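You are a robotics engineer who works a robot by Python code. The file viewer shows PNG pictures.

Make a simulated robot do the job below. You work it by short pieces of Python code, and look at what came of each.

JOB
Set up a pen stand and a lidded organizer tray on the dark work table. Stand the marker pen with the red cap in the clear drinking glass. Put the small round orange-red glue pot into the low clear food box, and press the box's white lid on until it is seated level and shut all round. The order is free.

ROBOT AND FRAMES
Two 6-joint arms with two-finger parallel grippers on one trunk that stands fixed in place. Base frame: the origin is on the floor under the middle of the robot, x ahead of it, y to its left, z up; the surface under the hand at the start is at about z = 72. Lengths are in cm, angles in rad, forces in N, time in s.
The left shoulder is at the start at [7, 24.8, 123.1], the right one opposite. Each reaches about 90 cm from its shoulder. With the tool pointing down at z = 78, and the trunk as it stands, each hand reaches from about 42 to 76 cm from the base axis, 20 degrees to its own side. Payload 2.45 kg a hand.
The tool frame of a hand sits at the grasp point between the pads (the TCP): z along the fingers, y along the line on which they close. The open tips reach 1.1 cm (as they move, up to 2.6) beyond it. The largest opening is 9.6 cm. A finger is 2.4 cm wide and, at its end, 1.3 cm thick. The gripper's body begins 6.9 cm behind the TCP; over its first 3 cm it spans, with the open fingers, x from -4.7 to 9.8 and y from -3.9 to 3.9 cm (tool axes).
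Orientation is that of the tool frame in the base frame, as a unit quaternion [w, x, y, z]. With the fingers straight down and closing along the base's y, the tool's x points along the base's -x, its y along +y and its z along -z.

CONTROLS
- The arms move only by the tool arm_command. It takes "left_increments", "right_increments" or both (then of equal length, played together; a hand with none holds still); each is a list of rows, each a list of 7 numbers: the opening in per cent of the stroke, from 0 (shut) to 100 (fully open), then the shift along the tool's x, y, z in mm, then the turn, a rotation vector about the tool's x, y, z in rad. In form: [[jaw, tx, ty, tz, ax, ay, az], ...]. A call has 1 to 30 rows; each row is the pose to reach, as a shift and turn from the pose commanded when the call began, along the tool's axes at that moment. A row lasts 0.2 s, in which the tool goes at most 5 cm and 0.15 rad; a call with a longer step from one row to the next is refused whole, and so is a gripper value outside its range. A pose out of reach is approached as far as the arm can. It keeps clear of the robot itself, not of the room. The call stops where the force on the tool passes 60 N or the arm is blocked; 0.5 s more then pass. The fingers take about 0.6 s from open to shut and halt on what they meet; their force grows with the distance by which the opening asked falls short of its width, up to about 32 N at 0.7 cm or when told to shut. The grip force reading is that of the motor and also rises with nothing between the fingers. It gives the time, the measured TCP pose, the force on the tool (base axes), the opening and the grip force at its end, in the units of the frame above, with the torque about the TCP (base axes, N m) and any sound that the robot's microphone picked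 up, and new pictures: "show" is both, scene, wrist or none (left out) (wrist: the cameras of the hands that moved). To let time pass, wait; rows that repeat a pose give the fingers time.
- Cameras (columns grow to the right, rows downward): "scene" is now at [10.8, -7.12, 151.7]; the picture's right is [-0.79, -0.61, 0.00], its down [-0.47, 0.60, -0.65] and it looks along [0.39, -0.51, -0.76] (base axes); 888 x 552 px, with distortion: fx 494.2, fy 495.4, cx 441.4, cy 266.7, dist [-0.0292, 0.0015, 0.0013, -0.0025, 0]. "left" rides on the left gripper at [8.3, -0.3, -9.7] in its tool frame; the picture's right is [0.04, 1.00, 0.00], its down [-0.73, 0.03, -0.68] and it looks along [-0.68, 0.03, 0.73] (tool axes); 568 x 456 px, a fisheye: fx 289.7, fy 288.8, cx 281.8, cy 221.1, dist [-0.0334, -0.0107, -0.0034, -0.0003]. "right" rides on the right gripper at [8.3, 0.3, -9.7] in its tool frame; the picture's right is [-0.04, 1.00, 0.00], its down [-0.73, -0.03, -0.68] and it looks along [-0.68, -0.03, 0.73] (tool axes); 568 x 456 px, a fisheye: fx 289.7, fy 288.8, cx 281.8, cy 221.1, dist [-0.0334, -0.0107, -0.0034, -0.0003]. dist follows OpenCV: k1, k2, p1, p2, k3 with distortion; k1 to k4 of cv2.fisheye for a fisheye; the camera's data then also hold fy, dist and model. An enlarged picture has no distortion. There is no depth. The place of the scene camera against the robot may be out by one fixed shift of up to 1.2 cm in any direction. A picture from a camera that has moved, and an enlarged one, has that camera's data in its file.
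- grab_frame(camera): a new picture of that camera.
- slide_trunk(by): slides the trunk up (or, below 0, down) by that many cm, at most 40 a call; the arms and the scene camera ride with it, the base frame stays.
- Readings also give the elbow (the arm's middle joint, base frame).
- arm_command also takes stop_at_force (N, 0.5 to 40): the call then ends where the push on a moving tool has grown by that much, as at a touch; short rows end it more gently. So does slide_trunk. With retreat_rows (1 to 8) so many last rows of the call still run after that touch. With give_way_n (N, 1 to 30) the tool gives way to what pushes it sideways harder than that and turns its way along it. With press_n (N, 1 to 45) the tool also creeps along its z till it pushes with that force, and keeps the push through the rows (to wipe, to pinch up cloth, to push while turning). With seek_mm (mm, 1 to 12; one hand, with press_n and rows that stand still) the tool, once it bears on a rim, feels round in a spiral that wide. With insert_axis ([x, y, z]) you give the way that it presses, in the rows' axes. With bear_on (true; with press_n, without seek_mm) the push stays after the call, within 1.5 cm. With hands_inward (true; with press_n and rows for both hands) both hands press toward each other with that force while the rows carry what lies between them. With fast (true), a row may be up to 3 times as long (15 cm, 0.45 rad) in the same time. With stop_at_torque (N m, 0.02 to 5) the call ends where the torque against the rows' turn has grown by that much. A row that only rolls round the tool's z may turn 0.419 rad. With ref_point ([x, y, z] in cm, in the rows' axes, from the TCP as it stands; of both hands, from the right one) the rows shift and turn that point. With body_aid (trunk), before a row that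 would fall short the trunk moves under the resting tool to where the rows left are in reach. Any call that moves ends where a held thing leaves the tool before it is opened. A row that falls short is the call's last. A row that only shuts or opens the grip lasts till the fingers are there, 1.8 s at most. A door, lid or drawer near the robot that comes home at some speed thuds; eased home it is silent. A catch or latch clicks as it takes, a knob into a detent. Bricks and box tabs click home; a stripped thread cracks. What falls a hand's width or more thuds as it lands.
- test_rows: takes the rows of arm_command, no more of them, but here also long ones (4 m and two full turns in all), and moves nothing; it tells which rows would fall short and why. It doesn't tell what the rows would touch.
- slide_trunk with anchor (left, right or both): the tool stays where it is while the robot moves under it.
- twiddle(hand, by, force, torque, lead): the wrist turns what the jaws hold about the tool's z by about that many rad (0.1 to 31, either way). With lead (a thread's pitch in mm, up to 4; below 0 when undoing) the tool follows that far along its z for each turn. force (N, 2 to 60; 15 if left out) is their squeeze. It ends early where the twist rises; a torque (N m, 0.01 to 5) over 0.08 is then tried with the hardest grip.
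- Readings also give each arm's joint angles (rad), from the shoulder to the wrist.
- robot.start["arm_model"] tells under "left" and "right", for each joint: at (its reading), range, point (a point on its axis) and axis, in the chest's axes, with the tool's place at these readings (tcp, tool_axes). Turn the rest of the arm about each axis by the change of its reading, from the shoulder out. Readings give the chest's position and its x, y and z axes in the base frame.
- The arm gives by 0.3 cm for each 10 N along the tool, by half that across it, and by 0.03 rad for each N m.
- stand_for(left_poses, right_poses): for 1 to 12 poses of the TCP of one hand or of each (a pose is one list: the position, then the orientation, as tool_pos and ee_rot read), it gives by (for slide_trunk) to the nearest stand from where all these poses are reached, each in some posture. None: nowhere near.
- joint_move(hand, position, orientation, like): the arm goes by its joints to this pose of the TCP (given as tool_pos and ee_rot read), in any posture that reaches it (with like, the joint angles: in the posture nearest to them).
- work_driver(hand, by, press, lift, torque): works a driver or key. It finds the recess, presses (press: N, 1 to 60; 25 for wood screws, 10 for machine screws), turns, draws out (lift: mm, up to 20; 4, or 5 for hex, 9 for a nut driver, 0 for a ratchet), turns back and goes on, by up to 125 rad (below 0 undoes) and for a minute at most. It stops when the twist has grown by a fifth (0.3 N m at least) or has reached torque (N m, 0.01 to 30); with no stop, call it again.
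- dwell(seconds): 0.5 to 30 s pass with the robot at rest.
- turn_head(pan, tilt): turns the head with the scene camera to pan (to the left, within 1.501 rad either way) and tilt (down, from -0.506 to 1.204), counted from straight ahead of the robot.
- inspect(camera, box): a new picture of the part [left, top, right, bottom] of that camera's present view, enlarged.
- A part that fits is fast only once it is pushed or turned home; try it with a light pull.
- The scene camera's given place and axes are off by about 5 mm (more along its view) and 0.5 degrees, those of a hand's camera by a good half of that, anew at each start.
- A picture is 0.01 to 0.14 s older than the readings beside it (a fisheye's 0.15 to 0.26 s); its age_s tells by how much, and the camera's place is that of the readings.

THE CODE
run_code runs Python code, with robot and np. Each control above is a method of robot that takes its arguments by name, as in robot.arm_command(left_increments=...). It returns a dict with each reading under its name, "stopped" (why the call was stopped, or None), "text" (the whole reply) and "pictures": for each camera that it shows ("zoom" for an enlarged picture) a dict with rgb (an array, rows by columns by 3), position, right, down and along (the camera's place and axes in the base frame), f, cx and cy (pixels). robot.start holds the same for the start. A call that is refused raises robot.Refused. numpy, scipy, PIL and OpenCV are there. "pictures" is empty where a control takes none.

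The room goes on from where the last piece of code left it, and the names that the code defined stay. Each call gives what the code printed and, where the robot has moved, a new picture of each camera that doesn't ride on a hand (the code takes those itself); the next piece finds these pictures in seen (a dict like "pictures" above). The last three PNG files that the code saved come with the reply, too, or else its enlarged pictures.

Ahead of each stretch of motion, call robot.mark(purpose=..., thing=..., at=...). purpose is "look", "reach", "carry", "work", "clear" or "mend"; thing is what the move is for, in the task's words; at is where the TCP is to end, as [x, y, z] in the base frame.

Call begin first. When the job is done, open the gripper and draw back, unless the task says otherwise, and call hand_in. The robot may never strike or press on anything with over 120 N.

Request:
begin()

```text
The code runs in /workdir/runs/start0.
time: 0.0
left_tool_pos: [44.69, 24.63, 106.57]
left_ee_rot: [-0.002, 0.0, 1.0, 0.0]
left_force: [0.3, -0.3, 0.0]
left_wrist_torque: [0.02, 0.02, 0.0]
left_finger_gap: 9.61
left_grasp_force: 0.1
left_joint angles: [2.621, 0.002, 0.0, 2.183, -0.003, -0.435, 0.002]
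left_elbow: [28.43, 24.96, 154.27]
right_tool_pos: [42.44, -50.75, 109.52]
right_ee_rot: [-0.001, 0.0, 1.0, 0.001]
right_force: [-0.8, 0.7, 0.6]
right_wrist_torque: [-0.02, 0.03, 0.0]
right_finger_gap: 9.6
right_grasp_force: 0.0
right_joint angles: [2.962, 1.089, 0.0, 1.946, -1.182, -1.229, 0.353]
right_elbow: [13.28, -58.14, 139.8]
trunk travel left (down, up): [-71.5, 12.5]
chest position: [0.4, -0.14, 123.09]
chest axes: [[1.0, 0.0002, -0.0029], [-0.0002, 1.0, 0.0015], [0.0029, -0.0015, 1.0]]
head pan, tilt: [-0.911, 0.867]
at 0 s; pictures: scene
```

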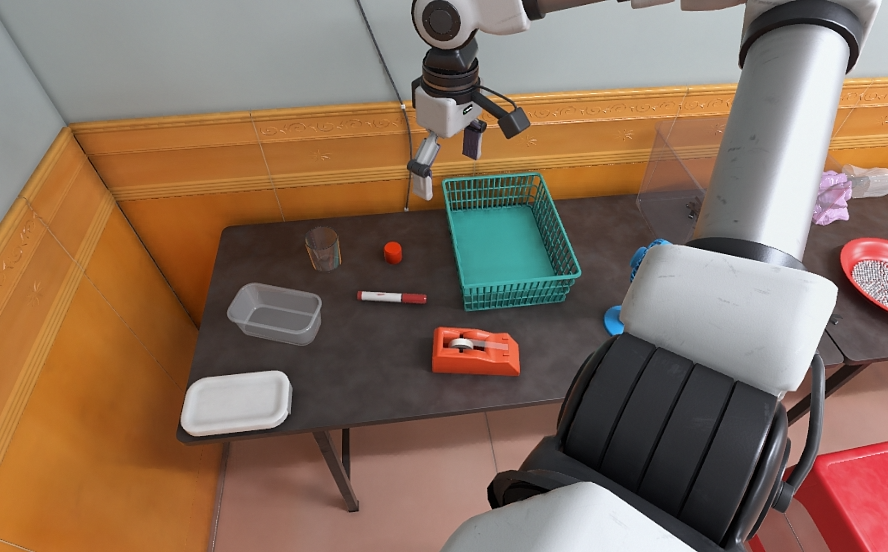

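```python
import numpy as np, cv2
from PIL import Image
print(robot.start.keys())
for k,v in robot.start.items():
    if k not in('pictures','text'): print(k,v)
print({k:(v if k!='rgb' else v.shape) for k,v in robot.start['pictures']['scene'].items()})
z1=robot.inspect(camera='scene',box=[165,260,345,450])
z2=robot.inspect(camera='scene',box=[290,210,450,320])
z3=robot.grab_frame(camera='right')
Image.fromarray(z1['pictures']['zoom']['rgb']).save('a.png')
Image.fromarray(z2['pictures']['zoom']['rgb']).save('b.png')
Image.fromarray(z3['pictures']['right']['rgb']).save('c.png')
for z in(z1,z2,z3):
    for n,p in z['pictures'].items(): print(n,{k:(v if k!='rgb' else v.shape) for k,v in p.items()})
```

```text
dict_keys(['stopped', 'text', 'time', 'left_tool_pos', 'left_ee_rot', 'left_force', 'left_wrist_torque', 'left_finger_gap', 'left_grasp_force', 'left_joint angles', 'left_elbow', 'right_tool_pos', 'right_ee_rot', 'right_force', 'right_wrist_torque', 'right_finger_gap', 'right_grasp_force', 'right_joint angles', 'right_elbow', 'trunk travel left (down, up)', 'chest position', 'chest axes', 'head pan, tilt', 'pictures', 'arm_model'])
stopped None
time 0.0
left_tool_pos [44.69, 24.63, 106.57]
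left_ee_rot [-0.002, 0.0, 1.0, 0.0]
left_force [0.3, -0.3, 0.0]
left_wrist_torque [0.02, 0.02, 0.0]
left_finger_gap 9.61
left_grasp_force 0.1
left_joint angles [2.621, 0.002, 0.0, 2.183, -0.003, -0.435, 0.002]
left_elbow [28.43, 24.96, 154.27]
right_tool_pos [42.44, -50.75, 109.52]
right_ee_rot [-0.001, 0.0, 1.0, 0.001]
right_force [-0.8, 0.7, 0.6]
right_wrist_torque [-0.02, 0.03, 0.0]
right_finger_gap 9.6
right_grasp_force 0.0
right_joint angles [2.962, 1.089, 0.0, 1.946, -1.182, -1.229, 0.353]
right_elbow [13.28, -58.14, 139.8]
trunk travel left (down, up) [-71.5, 12.5]
chest position [0.4, -0.14, 123.09]
chest axes [[1.0, 0.0002, -0.0029], [-0.0002, 1.0, 0.0015], [0.0029, -0.0015, 1.0]]
head pan, tilt [-0.911, 0.867]
arm_model {'left': {'at': [2.62131, 0.00244, 0.0, 2.18393, -0.00367, -0.43546, 0.00192], 'range': [[-1.15192, 2.96706], [-0.40143, 2.56563], [0.0, 0.0], [0.03491, 2.51327], [-2.86234, 2.86234], [-2.00713, 2.00713], [-3.00197, 3.00197]], 'point': [[6.64, 17.78, 0.02], [6.64, 25.01, 0.01], [12.22, 25.05, 9.8], [27.92, 25.15, 31.13], [34.97, 25.13, 23.44], [43.99, 25.07, 4.3], [44.02, 25.06, -1.2]], 'axis': [[0.0, -1.0, 0.0015], [-0.8691, 0.0007, 0.4946], [0.0, 0.0, 0.0], [-0.0012, 1.0, -0.0037], [-0.4261, 0.0028, 0.9047], [-0.002, -1.0, 0.0021], [-0.0048, 0.0022, 1.0]], 'slides': [False, False, False, False, False, False, False], 'tcp': [44.09, 25.03, -16.36], 'tool_axes': [[-1.0, 0.0, -0.0048], [0.0, 1.0, -0.0022], [0.0048, -0.0022, -1.0]]}, 'right': {'at': [2.96165, 1.08909, 0.0, 1.94657, -1.18176, -1.22889, 0.35203], 'range': [[-1.15192, 2.96706], [-0.40143, 2.56563], [0.0, 0.0], [0.03491, 2.51327], [-2.86234, 2.86234], [-2.00713, 2.00713], [-3.00197, 3.00197]], 'point': [[6.64, -17.41, 0.07], [6.64, -24.64, 0.08], [7.56, -34.62, 5.24], [12.76, -57.91, 16.73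], [22.94, -57.23, 14.54], [41.68, -50.36, 7.52], [41.71, -50.37, 2.02]], 'axis': [[0.0, -1.0, 0.0015], [0.9844, -0.0003, -0.1761], [0.0, 0.0, 0.0], [0.156, 0.4646, 0.8716], [0.8857, 0.3247, -0.3317], [0.3453, -0.9385, 0.0033], [0.0048, -0.0018, -1.0]], 'slides': [False, False, False, False, False, False, False], 'tcp': [41.78, -50.4, -13.14], 'tool_axes': [[-1.0, -0.0005, -0.0048], [-0.0005, 1.0, -0.0018], [0.0048, -0.0018, -1.0]]}}
{'position': array([ 10.8 ,  -7.12, 151.7 ]), 'right': array([-0.7899, -0.6133,  0.0014]), 'down': array([-0.4694,  0.6031, -0.645 ]), 'along': array([ 0.3947, -0.5101, -0.7642]), 'f': 494.2, 'cx': 441.4, 'cy': 266.7, 'fy': 495.4, 'dist': array([-0.0292,  0.0015,  0.0013, -0.0025,  0.    ]), 'model': 'radial', 'age_s': 0.032, 'rgb': (552, 888, 3)}
zoom {'position': array([ 10.8 ,  -7.12, 151.7 ]), 'right': array([-0.7899, -0.6133,  0.0014]), 'down': array([-0.4694,  0.6031, -0.645 ]), 'along': array([ 0.3947, -0.5101, -0.7642]), 'f': 1420.6, 'cx': 982.4, 'cy': 19.8, 'age_s': 0.032, 'rgb': (549, 888, 3)}
zoom {'position': array([ 10.8 ,  -7.12, 151.7 ]), 'right': array([-0.7899, -0.6133,  0.0014]), 'down': array([-0.4694,  0.6031, -0.645 ]), 'along': array([ 0.3947, -0.5101, -0.7642]), 'f': 2470.5, 'cx': 801.1, 'cy': 283.5, 'age_s': 0.032, 'rgb': (549, 888, 3)}
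right {'position': array([ 34.17, -50.21, 119.05]), 'right': array([3.910e-02, 9.992e-01, 4.000e-04]), 'down': array([ 0.7344, -0.029 ,  0.6782]), 'along': array([ 0.6777, -0.0261, -0.7349]), 'f': 289.7, 'cx': 281.8, 'cy': 221.1, 'fy': 288.8, 'dist': array([-0.0334, -0.0107, -0.0034, -0.0003]), 'model': 'fisheye', 'age_s': 0.194, 'rgb': (456, 568, 3)}
at 0 s; pictures: a.png, b.png, c.png
```

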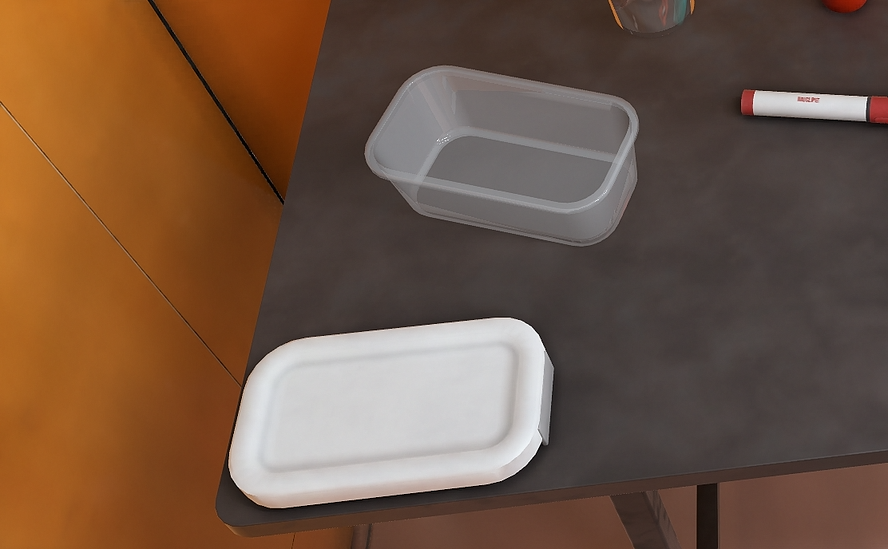

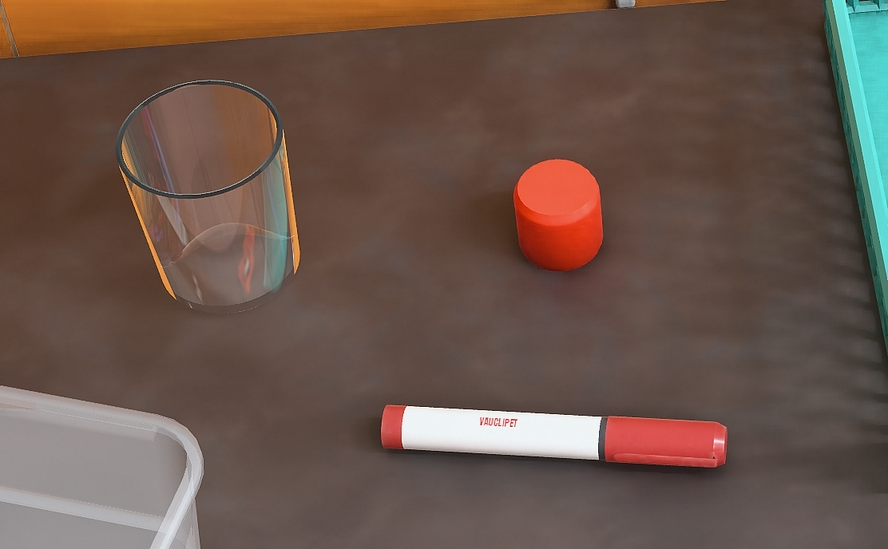

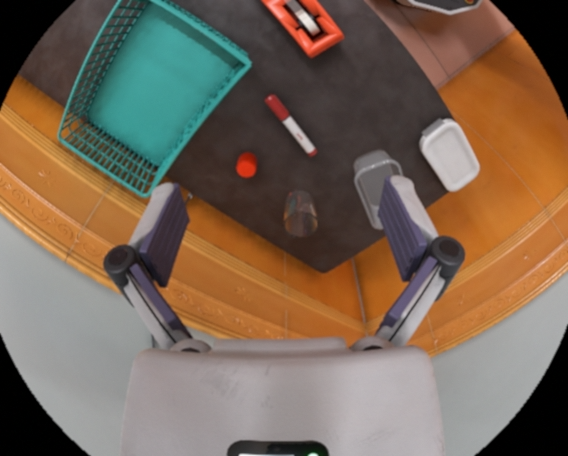

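```python
def ray(p,u,v):
    fx=p['f'];fy=p.get('fy',fx)
    K=np.array([[fx,0,p['cx']],[0,fy,p['cy']],[0,0,1.]])
    pt=np.array([[[u,v]]],float)
    m=p.get('model')
    if m=='fisheye': x,y=cv2.fisheye.undistortPoints(pt,K,np.array(p['dist'],float))[0,0]
    elif m=='radial': x,y=cv2.undistortPoints(pt,K,np.array(p['dist'],float))[0,0]
    else: x,y=(u-p['cx'])/fx,(v-p['cy'])/fy
    d=np.array(p['right'])*x+np.array(p['down'])*y+np.array(p['along'])
    return np.array(p['position'],float),d/np.linalg.norm(d)
def onz(p,u,v,z):
    o,d=ray(p,u,v); return o+d*(z-o[2])/d[2]
def proj(p,P):
    P=np.atleast_2d(np.array(P,float))-np.array(p['position'])
    c=np.stack([P@np.array(p['right']),P@np.array(p['down']),P@np.array(p['along'])],1)
    fx=p['f'];fy=p.get('fy',fx)
    K=np.array([[fx,0,p['cx']],[0,fy,p['cy']],[0,0,1.]])
    m=p.get('model')
    if m=='fisheye': return cv2.fisheye.projectPoints(c[None],np.zeros(3),np.zeros(3),K,np.array(p['dist'],float))[0].reshape(-1,2)
    d=np.array(p['dist'],float) if m=='radial' else np.zeros(5)
    return cv2.projectPoints(c,np.zeros(3),np.zeros(3),K,d)[0].reshape(-1,2)
def tri(*obs):
    A=np.zeros((3,3));b=np.zeros(3);rs=[]
    for p,u,v in obs:
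        o,d=ray(p,u,v);M=np.eye(3)-np.outer(d,d);A+=M;b+=M@o;rs.append((o,M))
    X=np.linalg.solve(A,b)
    return X.round(2),[round(float(np.linalg.norm(M@(X-o))),2) for o,M in rs]
def zoom(cam,box,name=None):
    p=robot.inspect(camera=cam,box=box)['pictures']['zoom']
    if name: Image.fromarray(p['rgb']).save(name)
    return p
np.set_printoptions(precision=3,suppress=True)
S0=robot.start['pictures']['scene'];SA=z1['pictures']['zoom'];SB=z2['pictures']['zoom'];R0=z3['pictures']['right']
RA=zoom('right',[215,80,365,245],'a.png')
RB=zoom('right',[340,105,500,240],'b.png')
SL=zoom('scene',[172,360,302,445],'c.png')
```

```text
at 0 s; pictures: a.png, b.png, c.png
```

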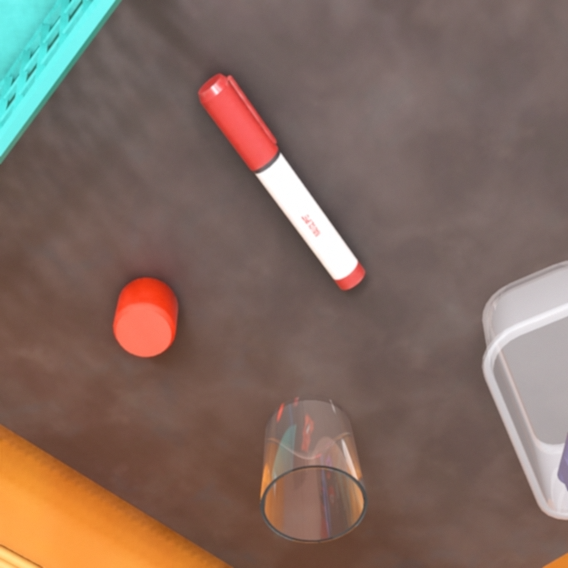

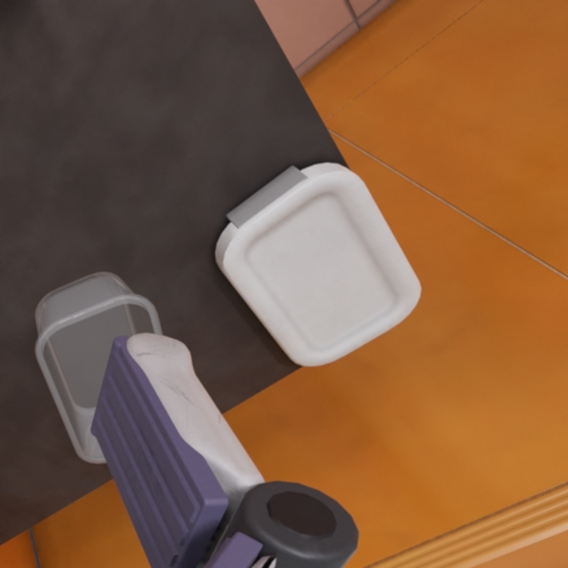

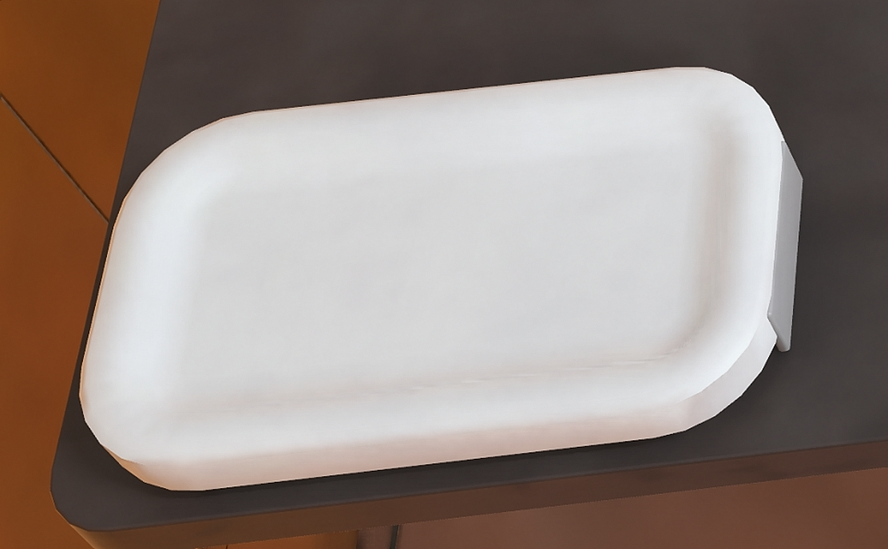

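```python
print('pot top',tri((SB,556,187),(RA,144,330)))
print('glass rim',tri((SB,200,138),(RA,314,503)))
print('pen tail',tri((SB,383,427),(RA,354,282)))
print('pen cap end',tri((SB,726,445),(RA,210,84)))
print('pen band',tri((SB,603,438),(RA,266,163)))
print('flap top far',tri((SL,782,141),(RB,237,227)))
print('flap top near',tri((SL,768,317),(RB,308,178)))
print('flap bot far',tri((SL,802,179),(RB,227,215)))
print('flap bot near',tri((SL,789,349),(RB,293,166)))
for n,uv in dict(c1=(178,440),c2=(224,228),e=(560,401),f=(640,195)).items(): print(n,onz(S0,*uv,72))
SBx=zoom('scene',[220,275,330,352],'a.png')
RBx=zoom('right',[345,140,420,235],'b.png')
RL=zoom('right',[410,110,490,198],'c.png')
```

```text
pot top (array([ 63.78, -58.17,  71.87]), [0.08, 0.08])
glass rim (array([ 73.89, -47.81,  77.14]), [0.02, 0.02])
pen tail (array([ 62.01, -45.04,  69.8 ]), [0.03, 0.03])
pen cap end (array([ 50.13, -53.1 ,  69.7 ]), [0.13, 0.13])
pen band (array([ 54.45, -50.27,  69.65]), [0.05, 0.05])
flap top far (array([ 56.87, -22.91,  71.66]), [0.17, 0.17])
flap top near (array([ 53.19, -19.22,  71.86]), [0.1, 0.1])
flap bot far (array([ 56.76, -22.87,  69.62]), [0.12, 0.12])
flap bot near (array([ 53.14, -19.29,  69.73]), [0.13, 0.13])
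c1 [63.263 -4.612 72.   ]
c2 [ 97.863 -39.157  72.   ]
e [ 17.276 -49.035  72.   ]
f [  27.825 -107.955   72.   ]
at 0 s; pictures: a.png, b.png, c.png
```

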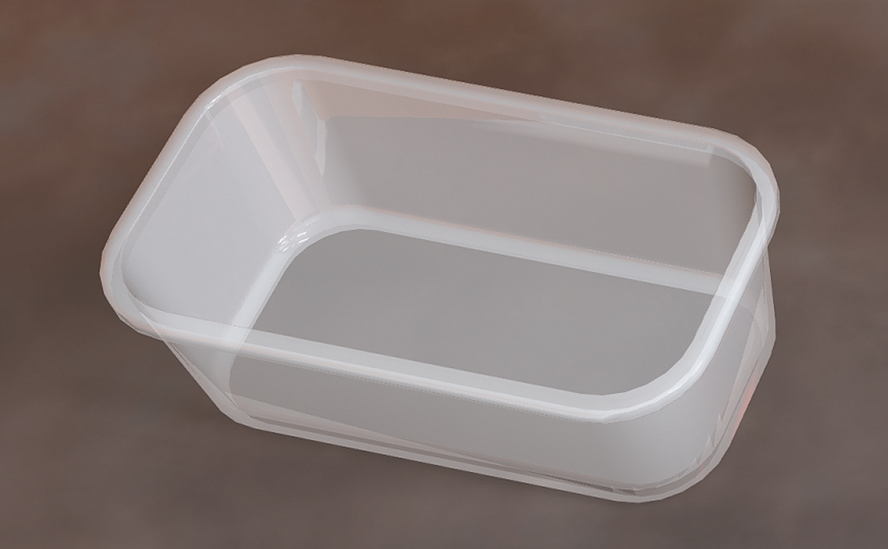

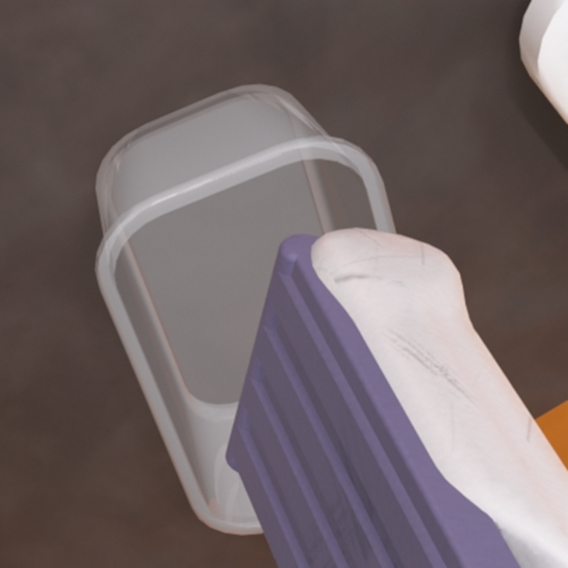

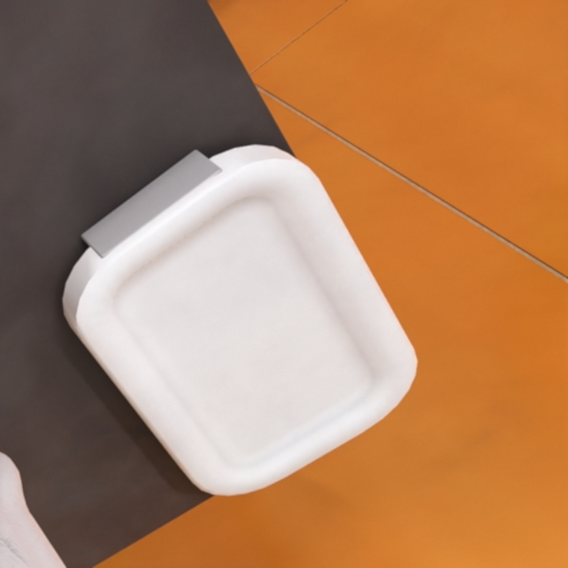

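```python
L0=robot.grab_frame(camera='left')['pictures']['left']
Image.fromarray(L0['rgb']).save('a.png')
print(proj(L0,[[62,-15,72],[69,-31,75],[56,-49,72],[64,-58,73],[74,-48,78]]))
```

```text
[[ 87.82  161.663]
 [ 46.236 197.475]
 [  1.968 154.101]
 [ -3.55  181.842]
 [ 15.037 219.345]]
at 0 s; pictures: a.png
```

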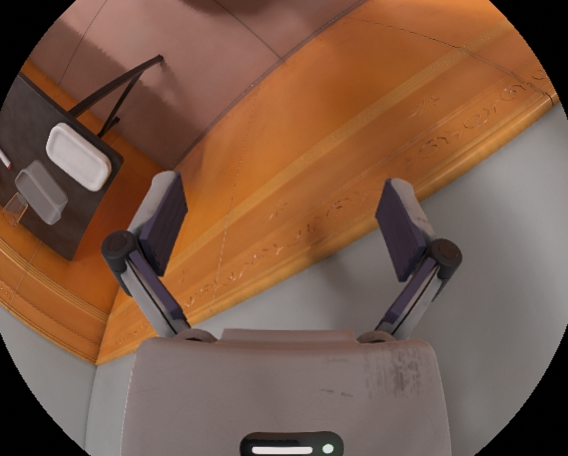

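```python
LL=zoom('left',[40,112,130,202],'a.png')
LB=zoom('left',[0,145,85,235],'b.png')
LC=zoom('left',[30,210,100,280],'c.png')
```

```text
at 0 s; pictures: a.png, b.png, c.png
```

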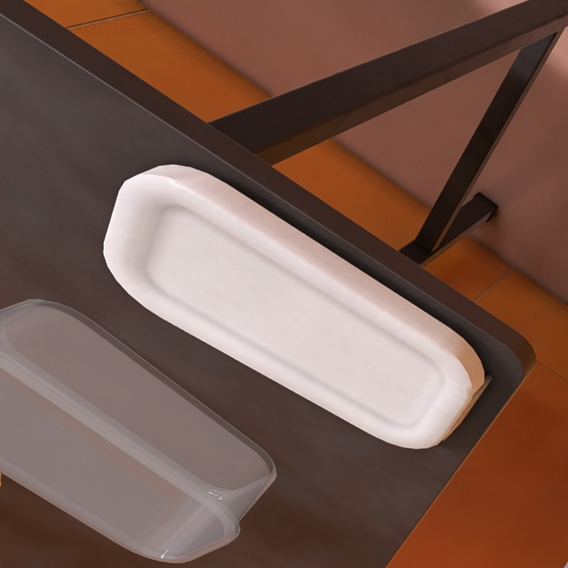

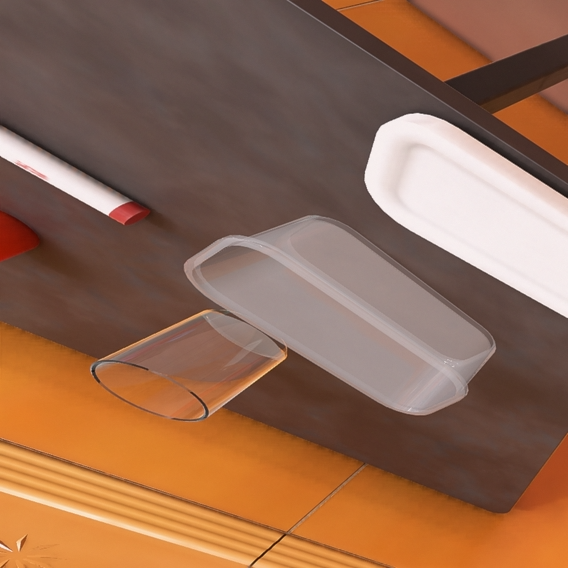

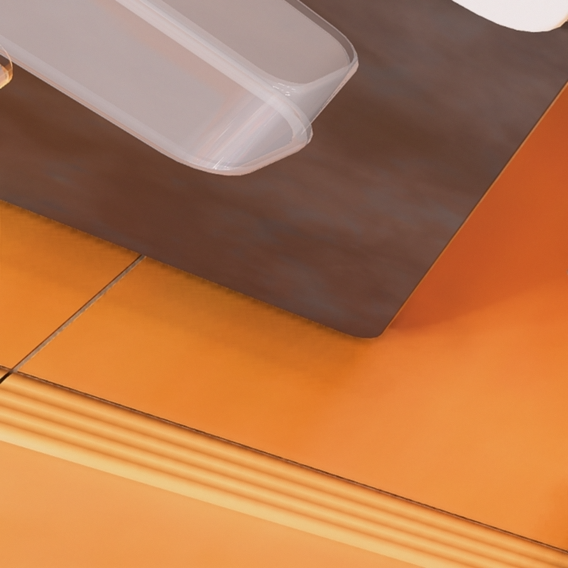

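```python
print('glass rim',tri((LB,149,390),(RA,314,503)), tri((LB,149,390),(SB,200,138)))
print('pen tail',tri((LB,138,218),(RA,354,282)),tri((LB,138,218),(SB,383,427)))
print('table corner',tri((LC,375,337),(R0,323,273)),tri((LC,375,337),(S0,224,228)))
```

```text
glass rim (array([ 71.54, -47.95,  79.66]), [0.01, 0.01]) (array([ 70.57, -45.74,  80.86]), [0.12, 0.12])
pen tail (array([ 60.28, -45.36,  72.8 ]), [0.06, 0.06]) (array([ 59.37, -43.05,  74.15]), [0.09, 0.09])
table corner (array([ 98.32, -41.31,  71.23]), [0.05, 0.05]) (array([ 96.06, -38.62,  73.27]), [0.29, 0.29])
at 0 s; pictures: none, as the robot has not moved
```

```python
from scipy.optimize import least_squares
from scipy.spatial.transform import Rotation as Rot
pts=[(np.array([71.54,-47.95,79.66]),SB,200,138),(np.array([60.28,-45.36,72.8]),SB,383,427),(onz(RA,210,84,72.85),SB,726,445),(onz(RA,266,163,72.85),SB,603,438),
 (onz(RB,227,215,72),SL,802,179),(onz(RB,293,166,72),SL,789,349)]
def corr(p,x):
    q=dict(p);R=Rot.from_rotvec(x[3:]).as_matrix()
    q['position']=np.array(p['position'])+x[:3]
    for k in('right','down','along'): q[k]=R@np.array(p[k])
    return q
def res(x):
    r=[]
    for P,p,u,v in pts:
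        o,d=ray(corr(p,x),u,v); r+=list(np.cross(P-o,d)/0.1)
    return r+list(x[:3]/0.9)+list(x[3:]/0.008)
s=least_squares(res,np.zeros(6));XS=s.x;print(XS,s.fun)
for P,*_ in pts: print(P)
def ortho(p,z,x0,x1,y0,y1,s=30,grid=True):
    # picture: up = +x, right = -y
    xs=x1-np.arange(int((x1-x0)*s))/s; ys=y1-np.arange(int((y1-y0)*s))/s
    X,Y=np.meshgrid(xs,ys,indexing='ij')
    uv=proj(p,np.stack([X.ravel(),Y.ravel(),np.full(X.size,z)],1)).reshape(X.shape+(2,)).astype(np.float32)
    im=cv2.remap(np.ascontiguousarray(p['rgb']),uv[...,0],uv[...,1],cv2.INTER_LINEAR)
    if grid:
        for x in range(int(np.ceil(x0)),int(x1)+1):
            for y in range(int(np.ceil(y0)),int(y1)+1):
                c=(int(round((y1-y)*s)),int(round((x1-x)*s)))
                cv2.circle(im,c,2 if(x%5==0 and y%5==0) else 0,(0,255,0),-1)
                if x%5==0 and y%5==0: cv2.putText(im,f'{x},{y}',(c[0]+3,c[1]-3),0,0.35,(0,200,0))
    return im
Image.fromarray(np.hstack([ortho(p,74.1,48,73,-26,-3,22) for p in (corr(SL,XS),RL,LL)])).save('a.png')
Image.fromarray(np.hstack([ortho(p,77.5,54,80,-42,-19,22) for p in (corr(SBx,XS),RBx,LB)])).save('b.png')
```

```text
[ 0.608 -1.341 -0.863 -0.008  0.002  0.001] [-0.166 -1.125  0.484  0.356  0.641 -0.08  -0.172  0.144 -0.165  0.26
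  0.755 -0.266  0.035 -0.273  0.074 -0.196 -0.17  -0.075  0.675 -1.49
 -0.959 -1.037  0.213  0.07 ]
[ 71.54 -47.95  79.66]
[ 60.28 -45.36  72.8 ]
[ 48.989 -52.952  72.85 ]
[ 53.086 -50.28   72.85 ]
[ 55.554 -24.232  72.   ]
[ 52.131 -20.771  72.   ]
at 0 s; pictures: a.png, b.png
```

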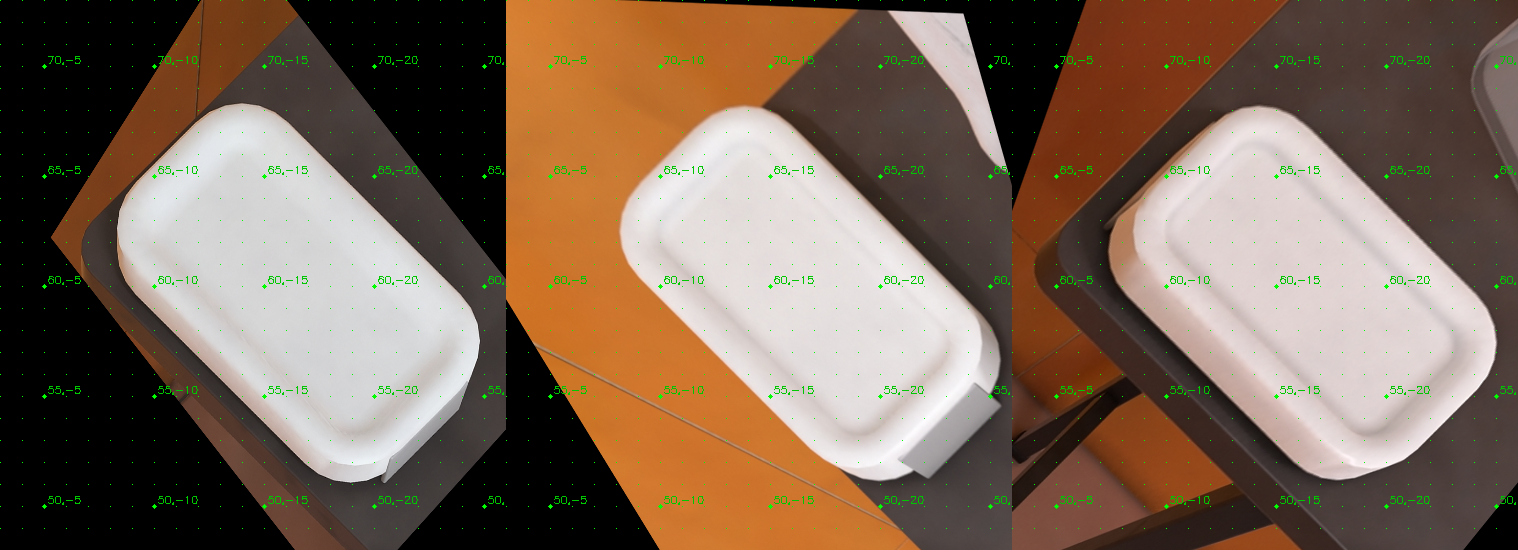

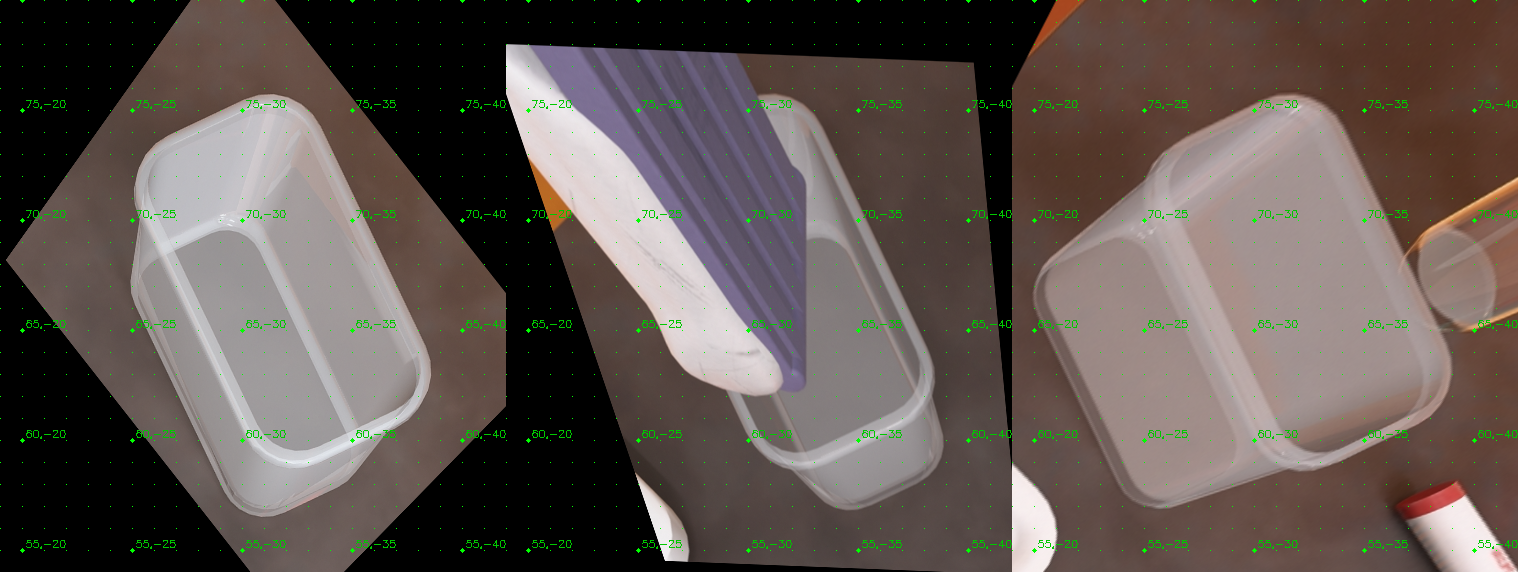

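```python
def enh(im,lo,hi): return np.clip((im.astype(float)-lo)/(hi-lo)*255,0,255).astype(np.uint8)
SF=zoom('scene',[255,368,305,430],'a.png')
RF=zoom('right',[415,113,460,150],'b.png')
LF=zoom('left',[85,155,120,197],'c.png')
```

```text
at 0 s; pictures: a.png, b.png, c.png
```

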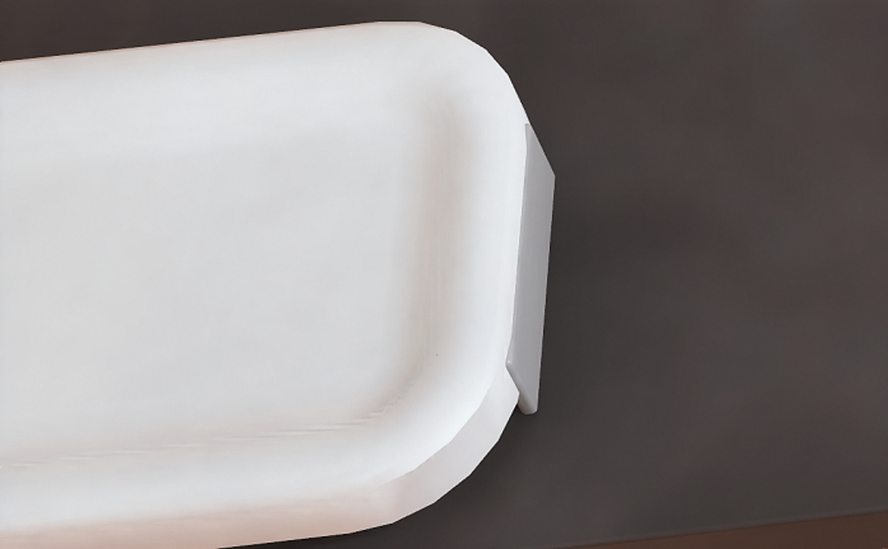

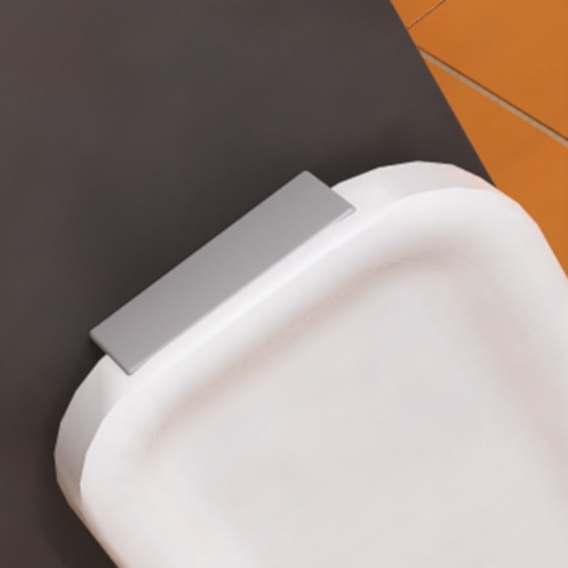

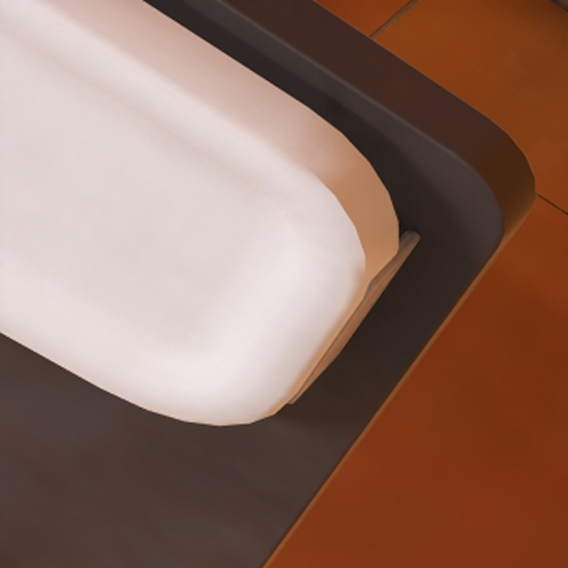

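```python
SG=zoom('scene',[395,105,505,205],'a.png')
S0c=corr(S0,XS)
print('basket corner',tri((S0c,461,286),(R0,250,62)))
print('basket corner far',tri((S0c,443,180),(R0,146,197)))
print('wall floor',onz(L0,175,170,0),onz(L0,365,5,0),onz(L0,270,72,0))
print('room corner top of wainscot',tri((S0c,68,125),(L0,97,364)))
print('tape',tri((S0c,434,328),(R0,311,55)))
Image.fromarray(ortho(S0c,72,15,105,-90,5,10)).save('b.png')
Image.fromarray(np.hstack([ortho(p,72,48,73,-26,-3,22) for p in (corr(SL,XS),RL,LL)])).save('c.png')
```

```text
basket corner (array([ 41.45, -54.36,  81.34]), [0.4, 0.4])
basket corner far (array([ 62.79, -76.13,  80.54]), [0.07, 0.07])
wall floor [111.407 -25.594   0.   ] [30.088 55.87   0.   ] [63.248 20.778  0.   ]
room corner top of wainscot (array([114.49, -28.52,  98.3 ]), [0.13, 0.13])
tape (array([ 41.34, -46.27,  77.59]), [0.32, 0.32])
at 0 s; pictures: a.png, b.png, c.png
```

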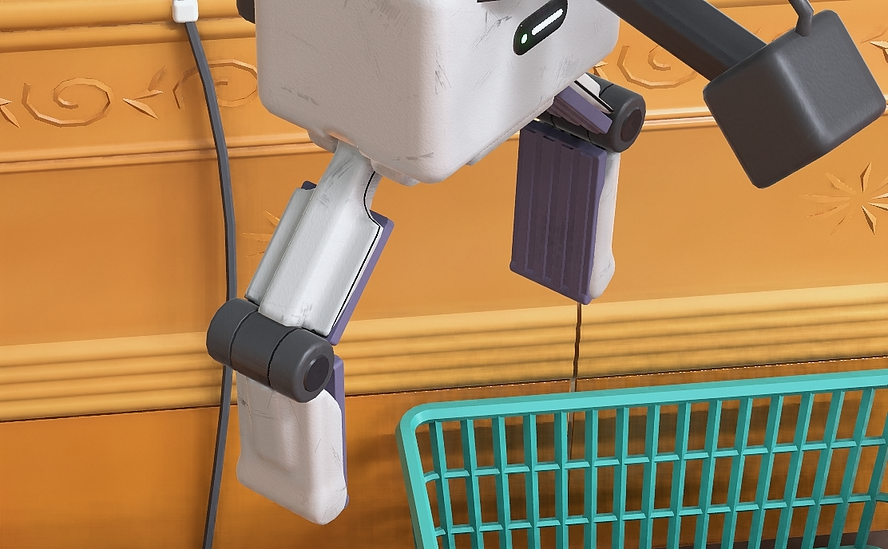

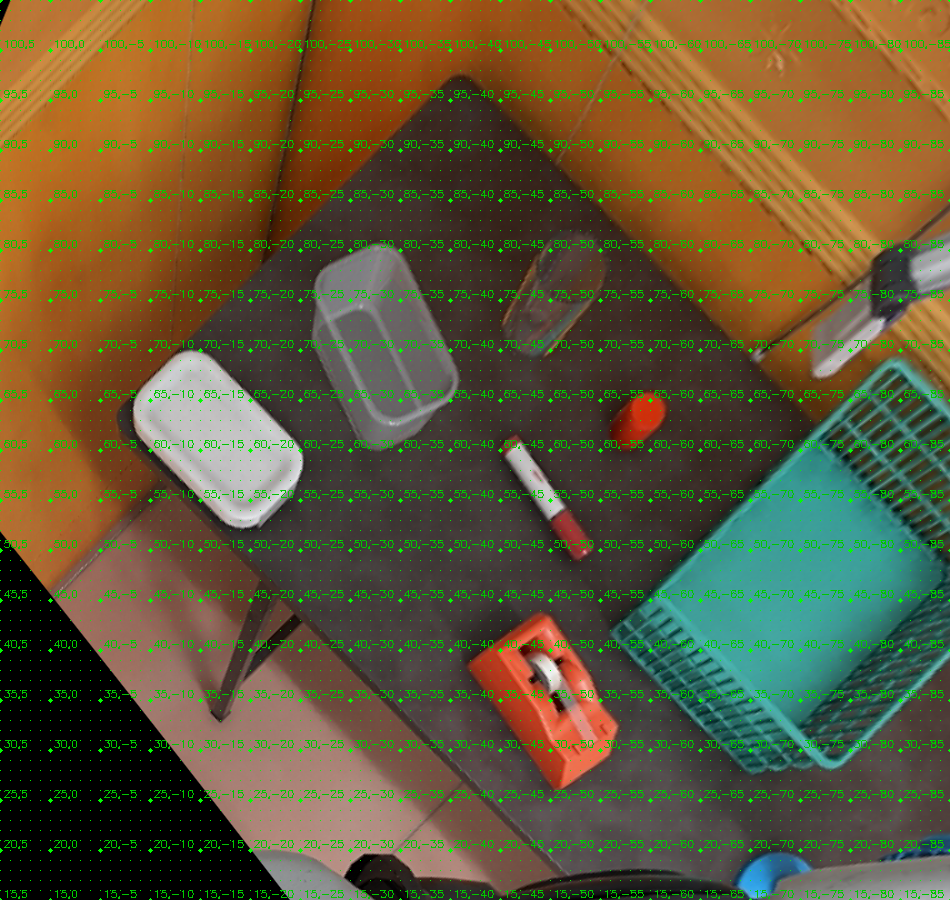

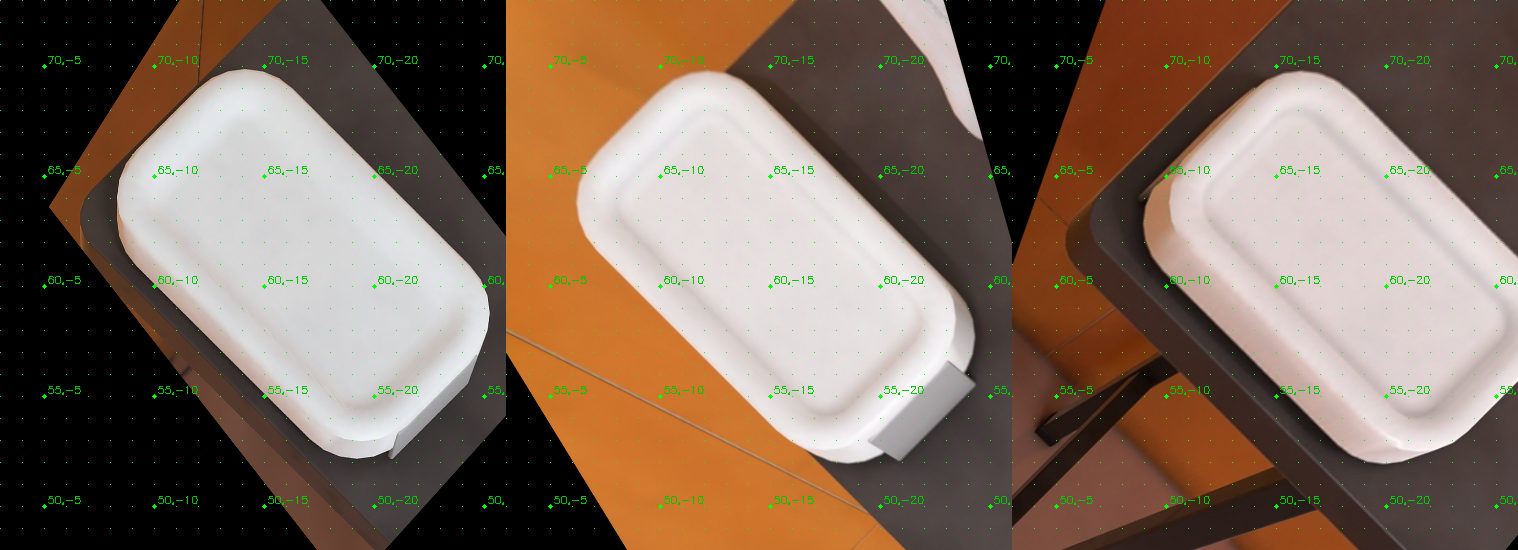

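```python
AM=robot.start['arm_model']
RD=np.diag([-1.,1,-1])
def Rof(yaw,t=0,r=0): return Rot.from_euler('z',yaw,degrees=True).as_matrix()@RD@Rot.from_euler('y',t,degrees=True).as_matrix()@Rot.from_euler('x',r,degrees=True).as_matrix()
def q2R(q): return Rot.from_quat([q[1],q[2],q[3],q[0]]).as_matrix()
def R2q(R): q=Rot.from_matrix(R).as_quat(); return [float(q[3]),float(q[0]),float(q[1]),float(q[2])]
CA=np.array(robot.start['chest axes']).T
def fk(h,q,chest):
    m=AM[h];R=np.eye(3);t=np.zeros(3);P=[]
    for i in range(7):
        p=np.array(m['point'][i]);P.append(chest+CA@(R@p+t))
        a=np.array(m['axis'][i])
        if i==2: continue
        Ri=Rot.from_rotvec(a/np.linalg.norm(a)*(q[i]-m['at'][i])).as_matrix()
        t=t+R@(p-Ri@p);R=R@Ri
    return chest+CA@(R@np.array(m['tcp'])+t),CA@R@np.array(m['tool_axes']).T,P
def ik(h,p,R,q0,chest):
    idx=[0,1,3,4,5,6];rg=np.array(AM[h]['range'])[idx]
    def f(x):
        q=np.zeros(7);q[idx]=x;pp,RR,_=fk(h,q,chest)
        return np.r_[pp-p,20*Rot.from_matrix(RR@R.T).as_rotvec()]
    s=least_squares(f,np.clip(np.array(q0)[idx],rg[:,0]+1e-4,rg[:,1]-1e-4),bounds=(rg[:,0],rg[:,1]))
    q=np.zeros(7);q[idx]=s.x;return q,np.linalg.norm(s.fun)
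def chain(h,poses,q,chest,n=5):
    p0,R0_,_=fk(h,q,chest)
    for name,p,R in poses:
        p=np.array(p,float);rv=Rot.from_matrix(R0_.T@R).as_rotvec();worst=0;m5=9
        for s in np.linspace(0,1,n+1)[1:]:
            q,e=ik(h,p0+(p-p0)*s,R0_@Rot.from_rotvec(rv*s).as_matrix(),q,chest);worst=max(worst,e);m5=min(m5,abs(q[5]))
        print(f'  {name:8s}',q.round(2),'err %.2f min|j5| %.2f'%(worst,m5),'elbow',fk(h,q,chest)[2][3].round(0))
        p0,R0_=p,R
    return q
def hd(a): return np.array([np.cos(np.radians(a)),np.sin(np.radians(a)),0])
for dz in(-12,-20):
    ch=np.array([0.4,-0.14,123.09+dz]);print('dz',dz)
    chain('right',[('pen',[51.7,-51.2,74.8],Rof(34)),('up',[56,-50,86],Rof(45,10)),('glass hi',[72.5,-50.5,92],Rof(110,65)),('glass',[72.5,-50.5,83],Rof(110,65)),('pot hi',[61.5,-58,86],Rof(110)),('pot',[61.5,-58,75],Rof(110)),('box hi',[67,-32,85],Rof(115)),('box',[67,-32,75.5],Rof(115)),('lid',[64.3,-21,74.2],Rof(135,-3)),('lidbox',[69.8,-37.6,78],Rof(115,-3))],AM['right']['at'],ch)
    for yw,t in((135,40),(135,55),(135,80),(-45,-45)):
        print(' left',yw,t)
        chain('left',[('lid',[55.2,-11.9,73.4],Rof(yw,t)),('hi',[64.4,-25.9,81],Rof(yw-20,t)),('box',[64.4,-25.9,77.3],Rof(yw-20,t))],AM['left']['at'],ch)
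```

```text
dz -12
  pen      [ 2.04  0.68  0.    1.52 -0.62 -0.5  -0.66] err 0.00 min|j5| 0.50 elbow [ 35. -48. 121.]
  up       [ 2.18  0.52  0.    1.41 -0.61 -0.87 -0.78] err 0.00 min|j5| 0.58 elbow [ 36. -43. 127.]
  glass hi [ 1.94  0.16  0.    1.19 -1.65 -0.96 -0.85] err 0.00 min|j5| 0.90 elbow [ 43. -31. 121.]
  glass    [ 1.73  0.15  0.    1.05 -1.67 -0.95 -0.77] err 0.00 min|j5| 0.95 elbow [ 44. -30. 114.]
  pot hi   [ 2.    0.61  0.    0.95 -0.29 -0.99 -2.33] err 0.00 min|j5| 0.65 elbow [ 36. -46. 121.]
  pot      [ 1.72  0.57  0.    0.81 -0.11 -0.89 -2.42] err 0.00 min|j5| 0.89 elbow [ 39. -45. 113.]
  box hi   [ 2.02  0.14  0.    1.18 -0.08 -0.83 -2.08] err 0.00 min|j5| 0.79 elbow [ 42. -30. 124.]
  box      [ 1.82  0.13  0.    1.08 -0.05 -0.74 -2.1 ] err 0.00 min|j5| 0.74 elbow [ 44. -30. 117.]
  lid      [ 1.84 -0.06  0.    1.2   0.09 -0.67 -2.37] err 0.00 min|j5| 0.67 elbow [ 44. -23. 118.]
  lidbox   [ 1.74  0.23  0.    0.79  0.   -0.98 -2.23] err 0.00 min|j5| 0.71 elbow [ 44. -33. 114.]
 left 135 40
  lid      [ 1.75 -0.4   0.    1.48  2.13 -0.76  0.62] err 9.11 min|j5| 0.48 elbow [ 42.  10. 114.]
  hi       [ 1.28 -0.4   0.    0.03  0.89 -1.    1.86] err 11.10 min|j5| 0.73 elbow [39. 10. 98.]
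  box      [ 1.22 -0.4   0.    0.03  0.9  -0.94  1.8 ] err 11.01 min|j5| 0.94 elbow [38. 10. 96.]
 left 135 55
  lid      [ 1.68 -0.4   0.    1.54  2.42 -1.02  0.27] err 7.65 min|j5| 0.51 elbow [ 42.  10. 112.]
  hi       [ 1.22 -0.4   0.    0.03  1.13 -0.93  1.6 ] err 9.56 min|j5| 0.84 elbow [38. 10. 96.]
  box      [ 1.16 -0.4   0.    0.03  1.15 -0.87  1.53] err 9.25 min|j5| 0.87 elbow [37. 10. 94.]
 left 135 80
  lid      [ 1.48 -0.4   0.    1.46  2.6  -1.43  0.01] err 4.95 min|j5| 0.55 elbow [ 41.  10. 105.]
  hi       [ 1.09 -0.4   0.    0.03  1.64 -0.93  1.06] err 7.04 min|j5| 0.93 elbow [36. 10. 92.]
  box      [ 1.04 -0.4   0.    0.03  1.67 -0.89  0.99] err 6.69 min|j5| 0.89 elbow [35. 10. 91.]
 left -45 -45
  lid      [ 1.73 -0.4   0.    1.51  2.25 -0.84 -2.66] err 8.65 min|j5| 0.30 elbow [ 42.  10. 114.]
  hi       [ 1.26 -0.4   0.    0.03  0.96 -0.98 -1.36] err 10.49 min|j5| 0.77 elbow [39. 10. 98.]
  box      [ 1.2  -0.4   0.    0.03  0.97 -0.91 -1.43] err 10.39 min|j5| 0.91 elbow [38. 10. 96.]
dz -20
  pen      [ 2.26  0.73  0.    1.6  -0.76 -0.67 -0.56] err 0.00 min|j5| 0.67 elbow [ 31. -50. 119.]
  up       [ 2.34  0.52  0.    1.42 -0.62 -1.02 -0.79] err 0.00 min|j5| 0.74 elbow [ 33. -44. 123.]
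  glass hi [ 2.09  0.16  0.    1.24 -1.59 -0.98 -0.97] err 0.00 min|j5| 0.98 elbow [ 41. -31. 119.]
  glass    [ 1.92  0.16  0.    1.18 -1.65 -0.96 -0.83] err 0.00 min|j5| 0.96 elbow [ 43. -31. 113.]
  pot hi   [ 2.15  0.61  0.    0.96 -0.35 -1.13 -2.29] err 0.00 min|j5| 0.74 elbow [ 35. -46. 117.]
  pot      [ 1.93  0.6   0.    0.93 -0.25 -0.96 -2.35] err 0.00 min|j5| 0.96 elbow [ 37. -46. 111.]
  box hi   [ 2.15  0.14  0.    1.19 -0.09 -0.96 -2.07] err 0.00 min|j5| 0.90 elbow [ 40. -30. 121.]
  box      [ 1.99  0.14  0.    1.17 -0.08 -0.81 -2.08] err 0.00 min|j5| 0.81 elbow [ 42. -30. 115.]
  lid      [ 2.01 -0.06  0.    1.29  0.1  -0.75 -2.37] err 0.00 min|j5| 0.75 elbow [ 42. -22. 116.]
  lidbox   [ 1.91  0.23  0.    0.88 -0.04 -1.05 -2.21] err 0.00 min|j5| 0.79 elbow [ 43. -33. 112.]
 left 135 40
  lid      [ 1.96 -0.4   0.    1.61  1.98 -0.82  0.8 ] err 10.44 min|j5| 0.52 elbow [ 40.  10. 113.]
  hi       [ 1.42 -0.4   0.    0.03  0.88 -1.14  1.98] err 11.90 min|j5| 0.81 elbow [41. 10. 95.]
  box      [ 1.35 -0.4   0.    0.03  0.88 -1.08  1.92] err 11.83 min|j5| 1.08 elbow [40. 10. 93.]
 left 135 55
  lid      [ 1.89 -0.4   0.    1.69  2.3  -1.06  0.42] err 9.23 min|j5| 0.54 elbow [ 41.  10. 111.]
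  hi       [ 1.36 -0.4   0.    0.03  1.08 -1.05  1.76] err 10.93 min|j5| 0.93 elbow [40. 10. 93.]
  box      [ 1.3  -0.4   0.    0.03  1.1  -0.99  1.69] err 10.48 min|j5| 0.99 elbow [39. 10. 91.]
 left 135 80
  lid      [ 1.7  -0.4   0.    1.65  2.53 -1.48  0.09] err 7.03 min|j5| 0.58 elbow [ 42.  10. 104.]
  hi       [ 1.22 -0.4   0.    0.03  1.57 -1.    1.23] err 8.96 min|j5| 1.00 elbow [39. 10. 88.]
  box      [ 1.16 -0.4   0.    0.03  1.61 -0.97  1.15] err 8.59 min|j5| 0.97 elbow [38. 10. 86.]
 left -45 -45
  lid      [ 1.94 -0.4   0.    1.64  2.11 -0.89 -2.49] err 10.06 min|j5| 0.33 elbow [ 40.  10. 113.]
  hi       [ 1.4  -0.4   0.    0.03  0.94 -1.1  -1.22] err 11.67 min|j5| 0.86 elbow [41. 10. 94.]
  box      [ 1.34 -0.4   0.    0.03  0.95 -1.05 -1.29] err 11.34 min|j5| 1.05 elbow [40. 10. 92.]
at 0 s; pictures: none, as the robot has not moved
```

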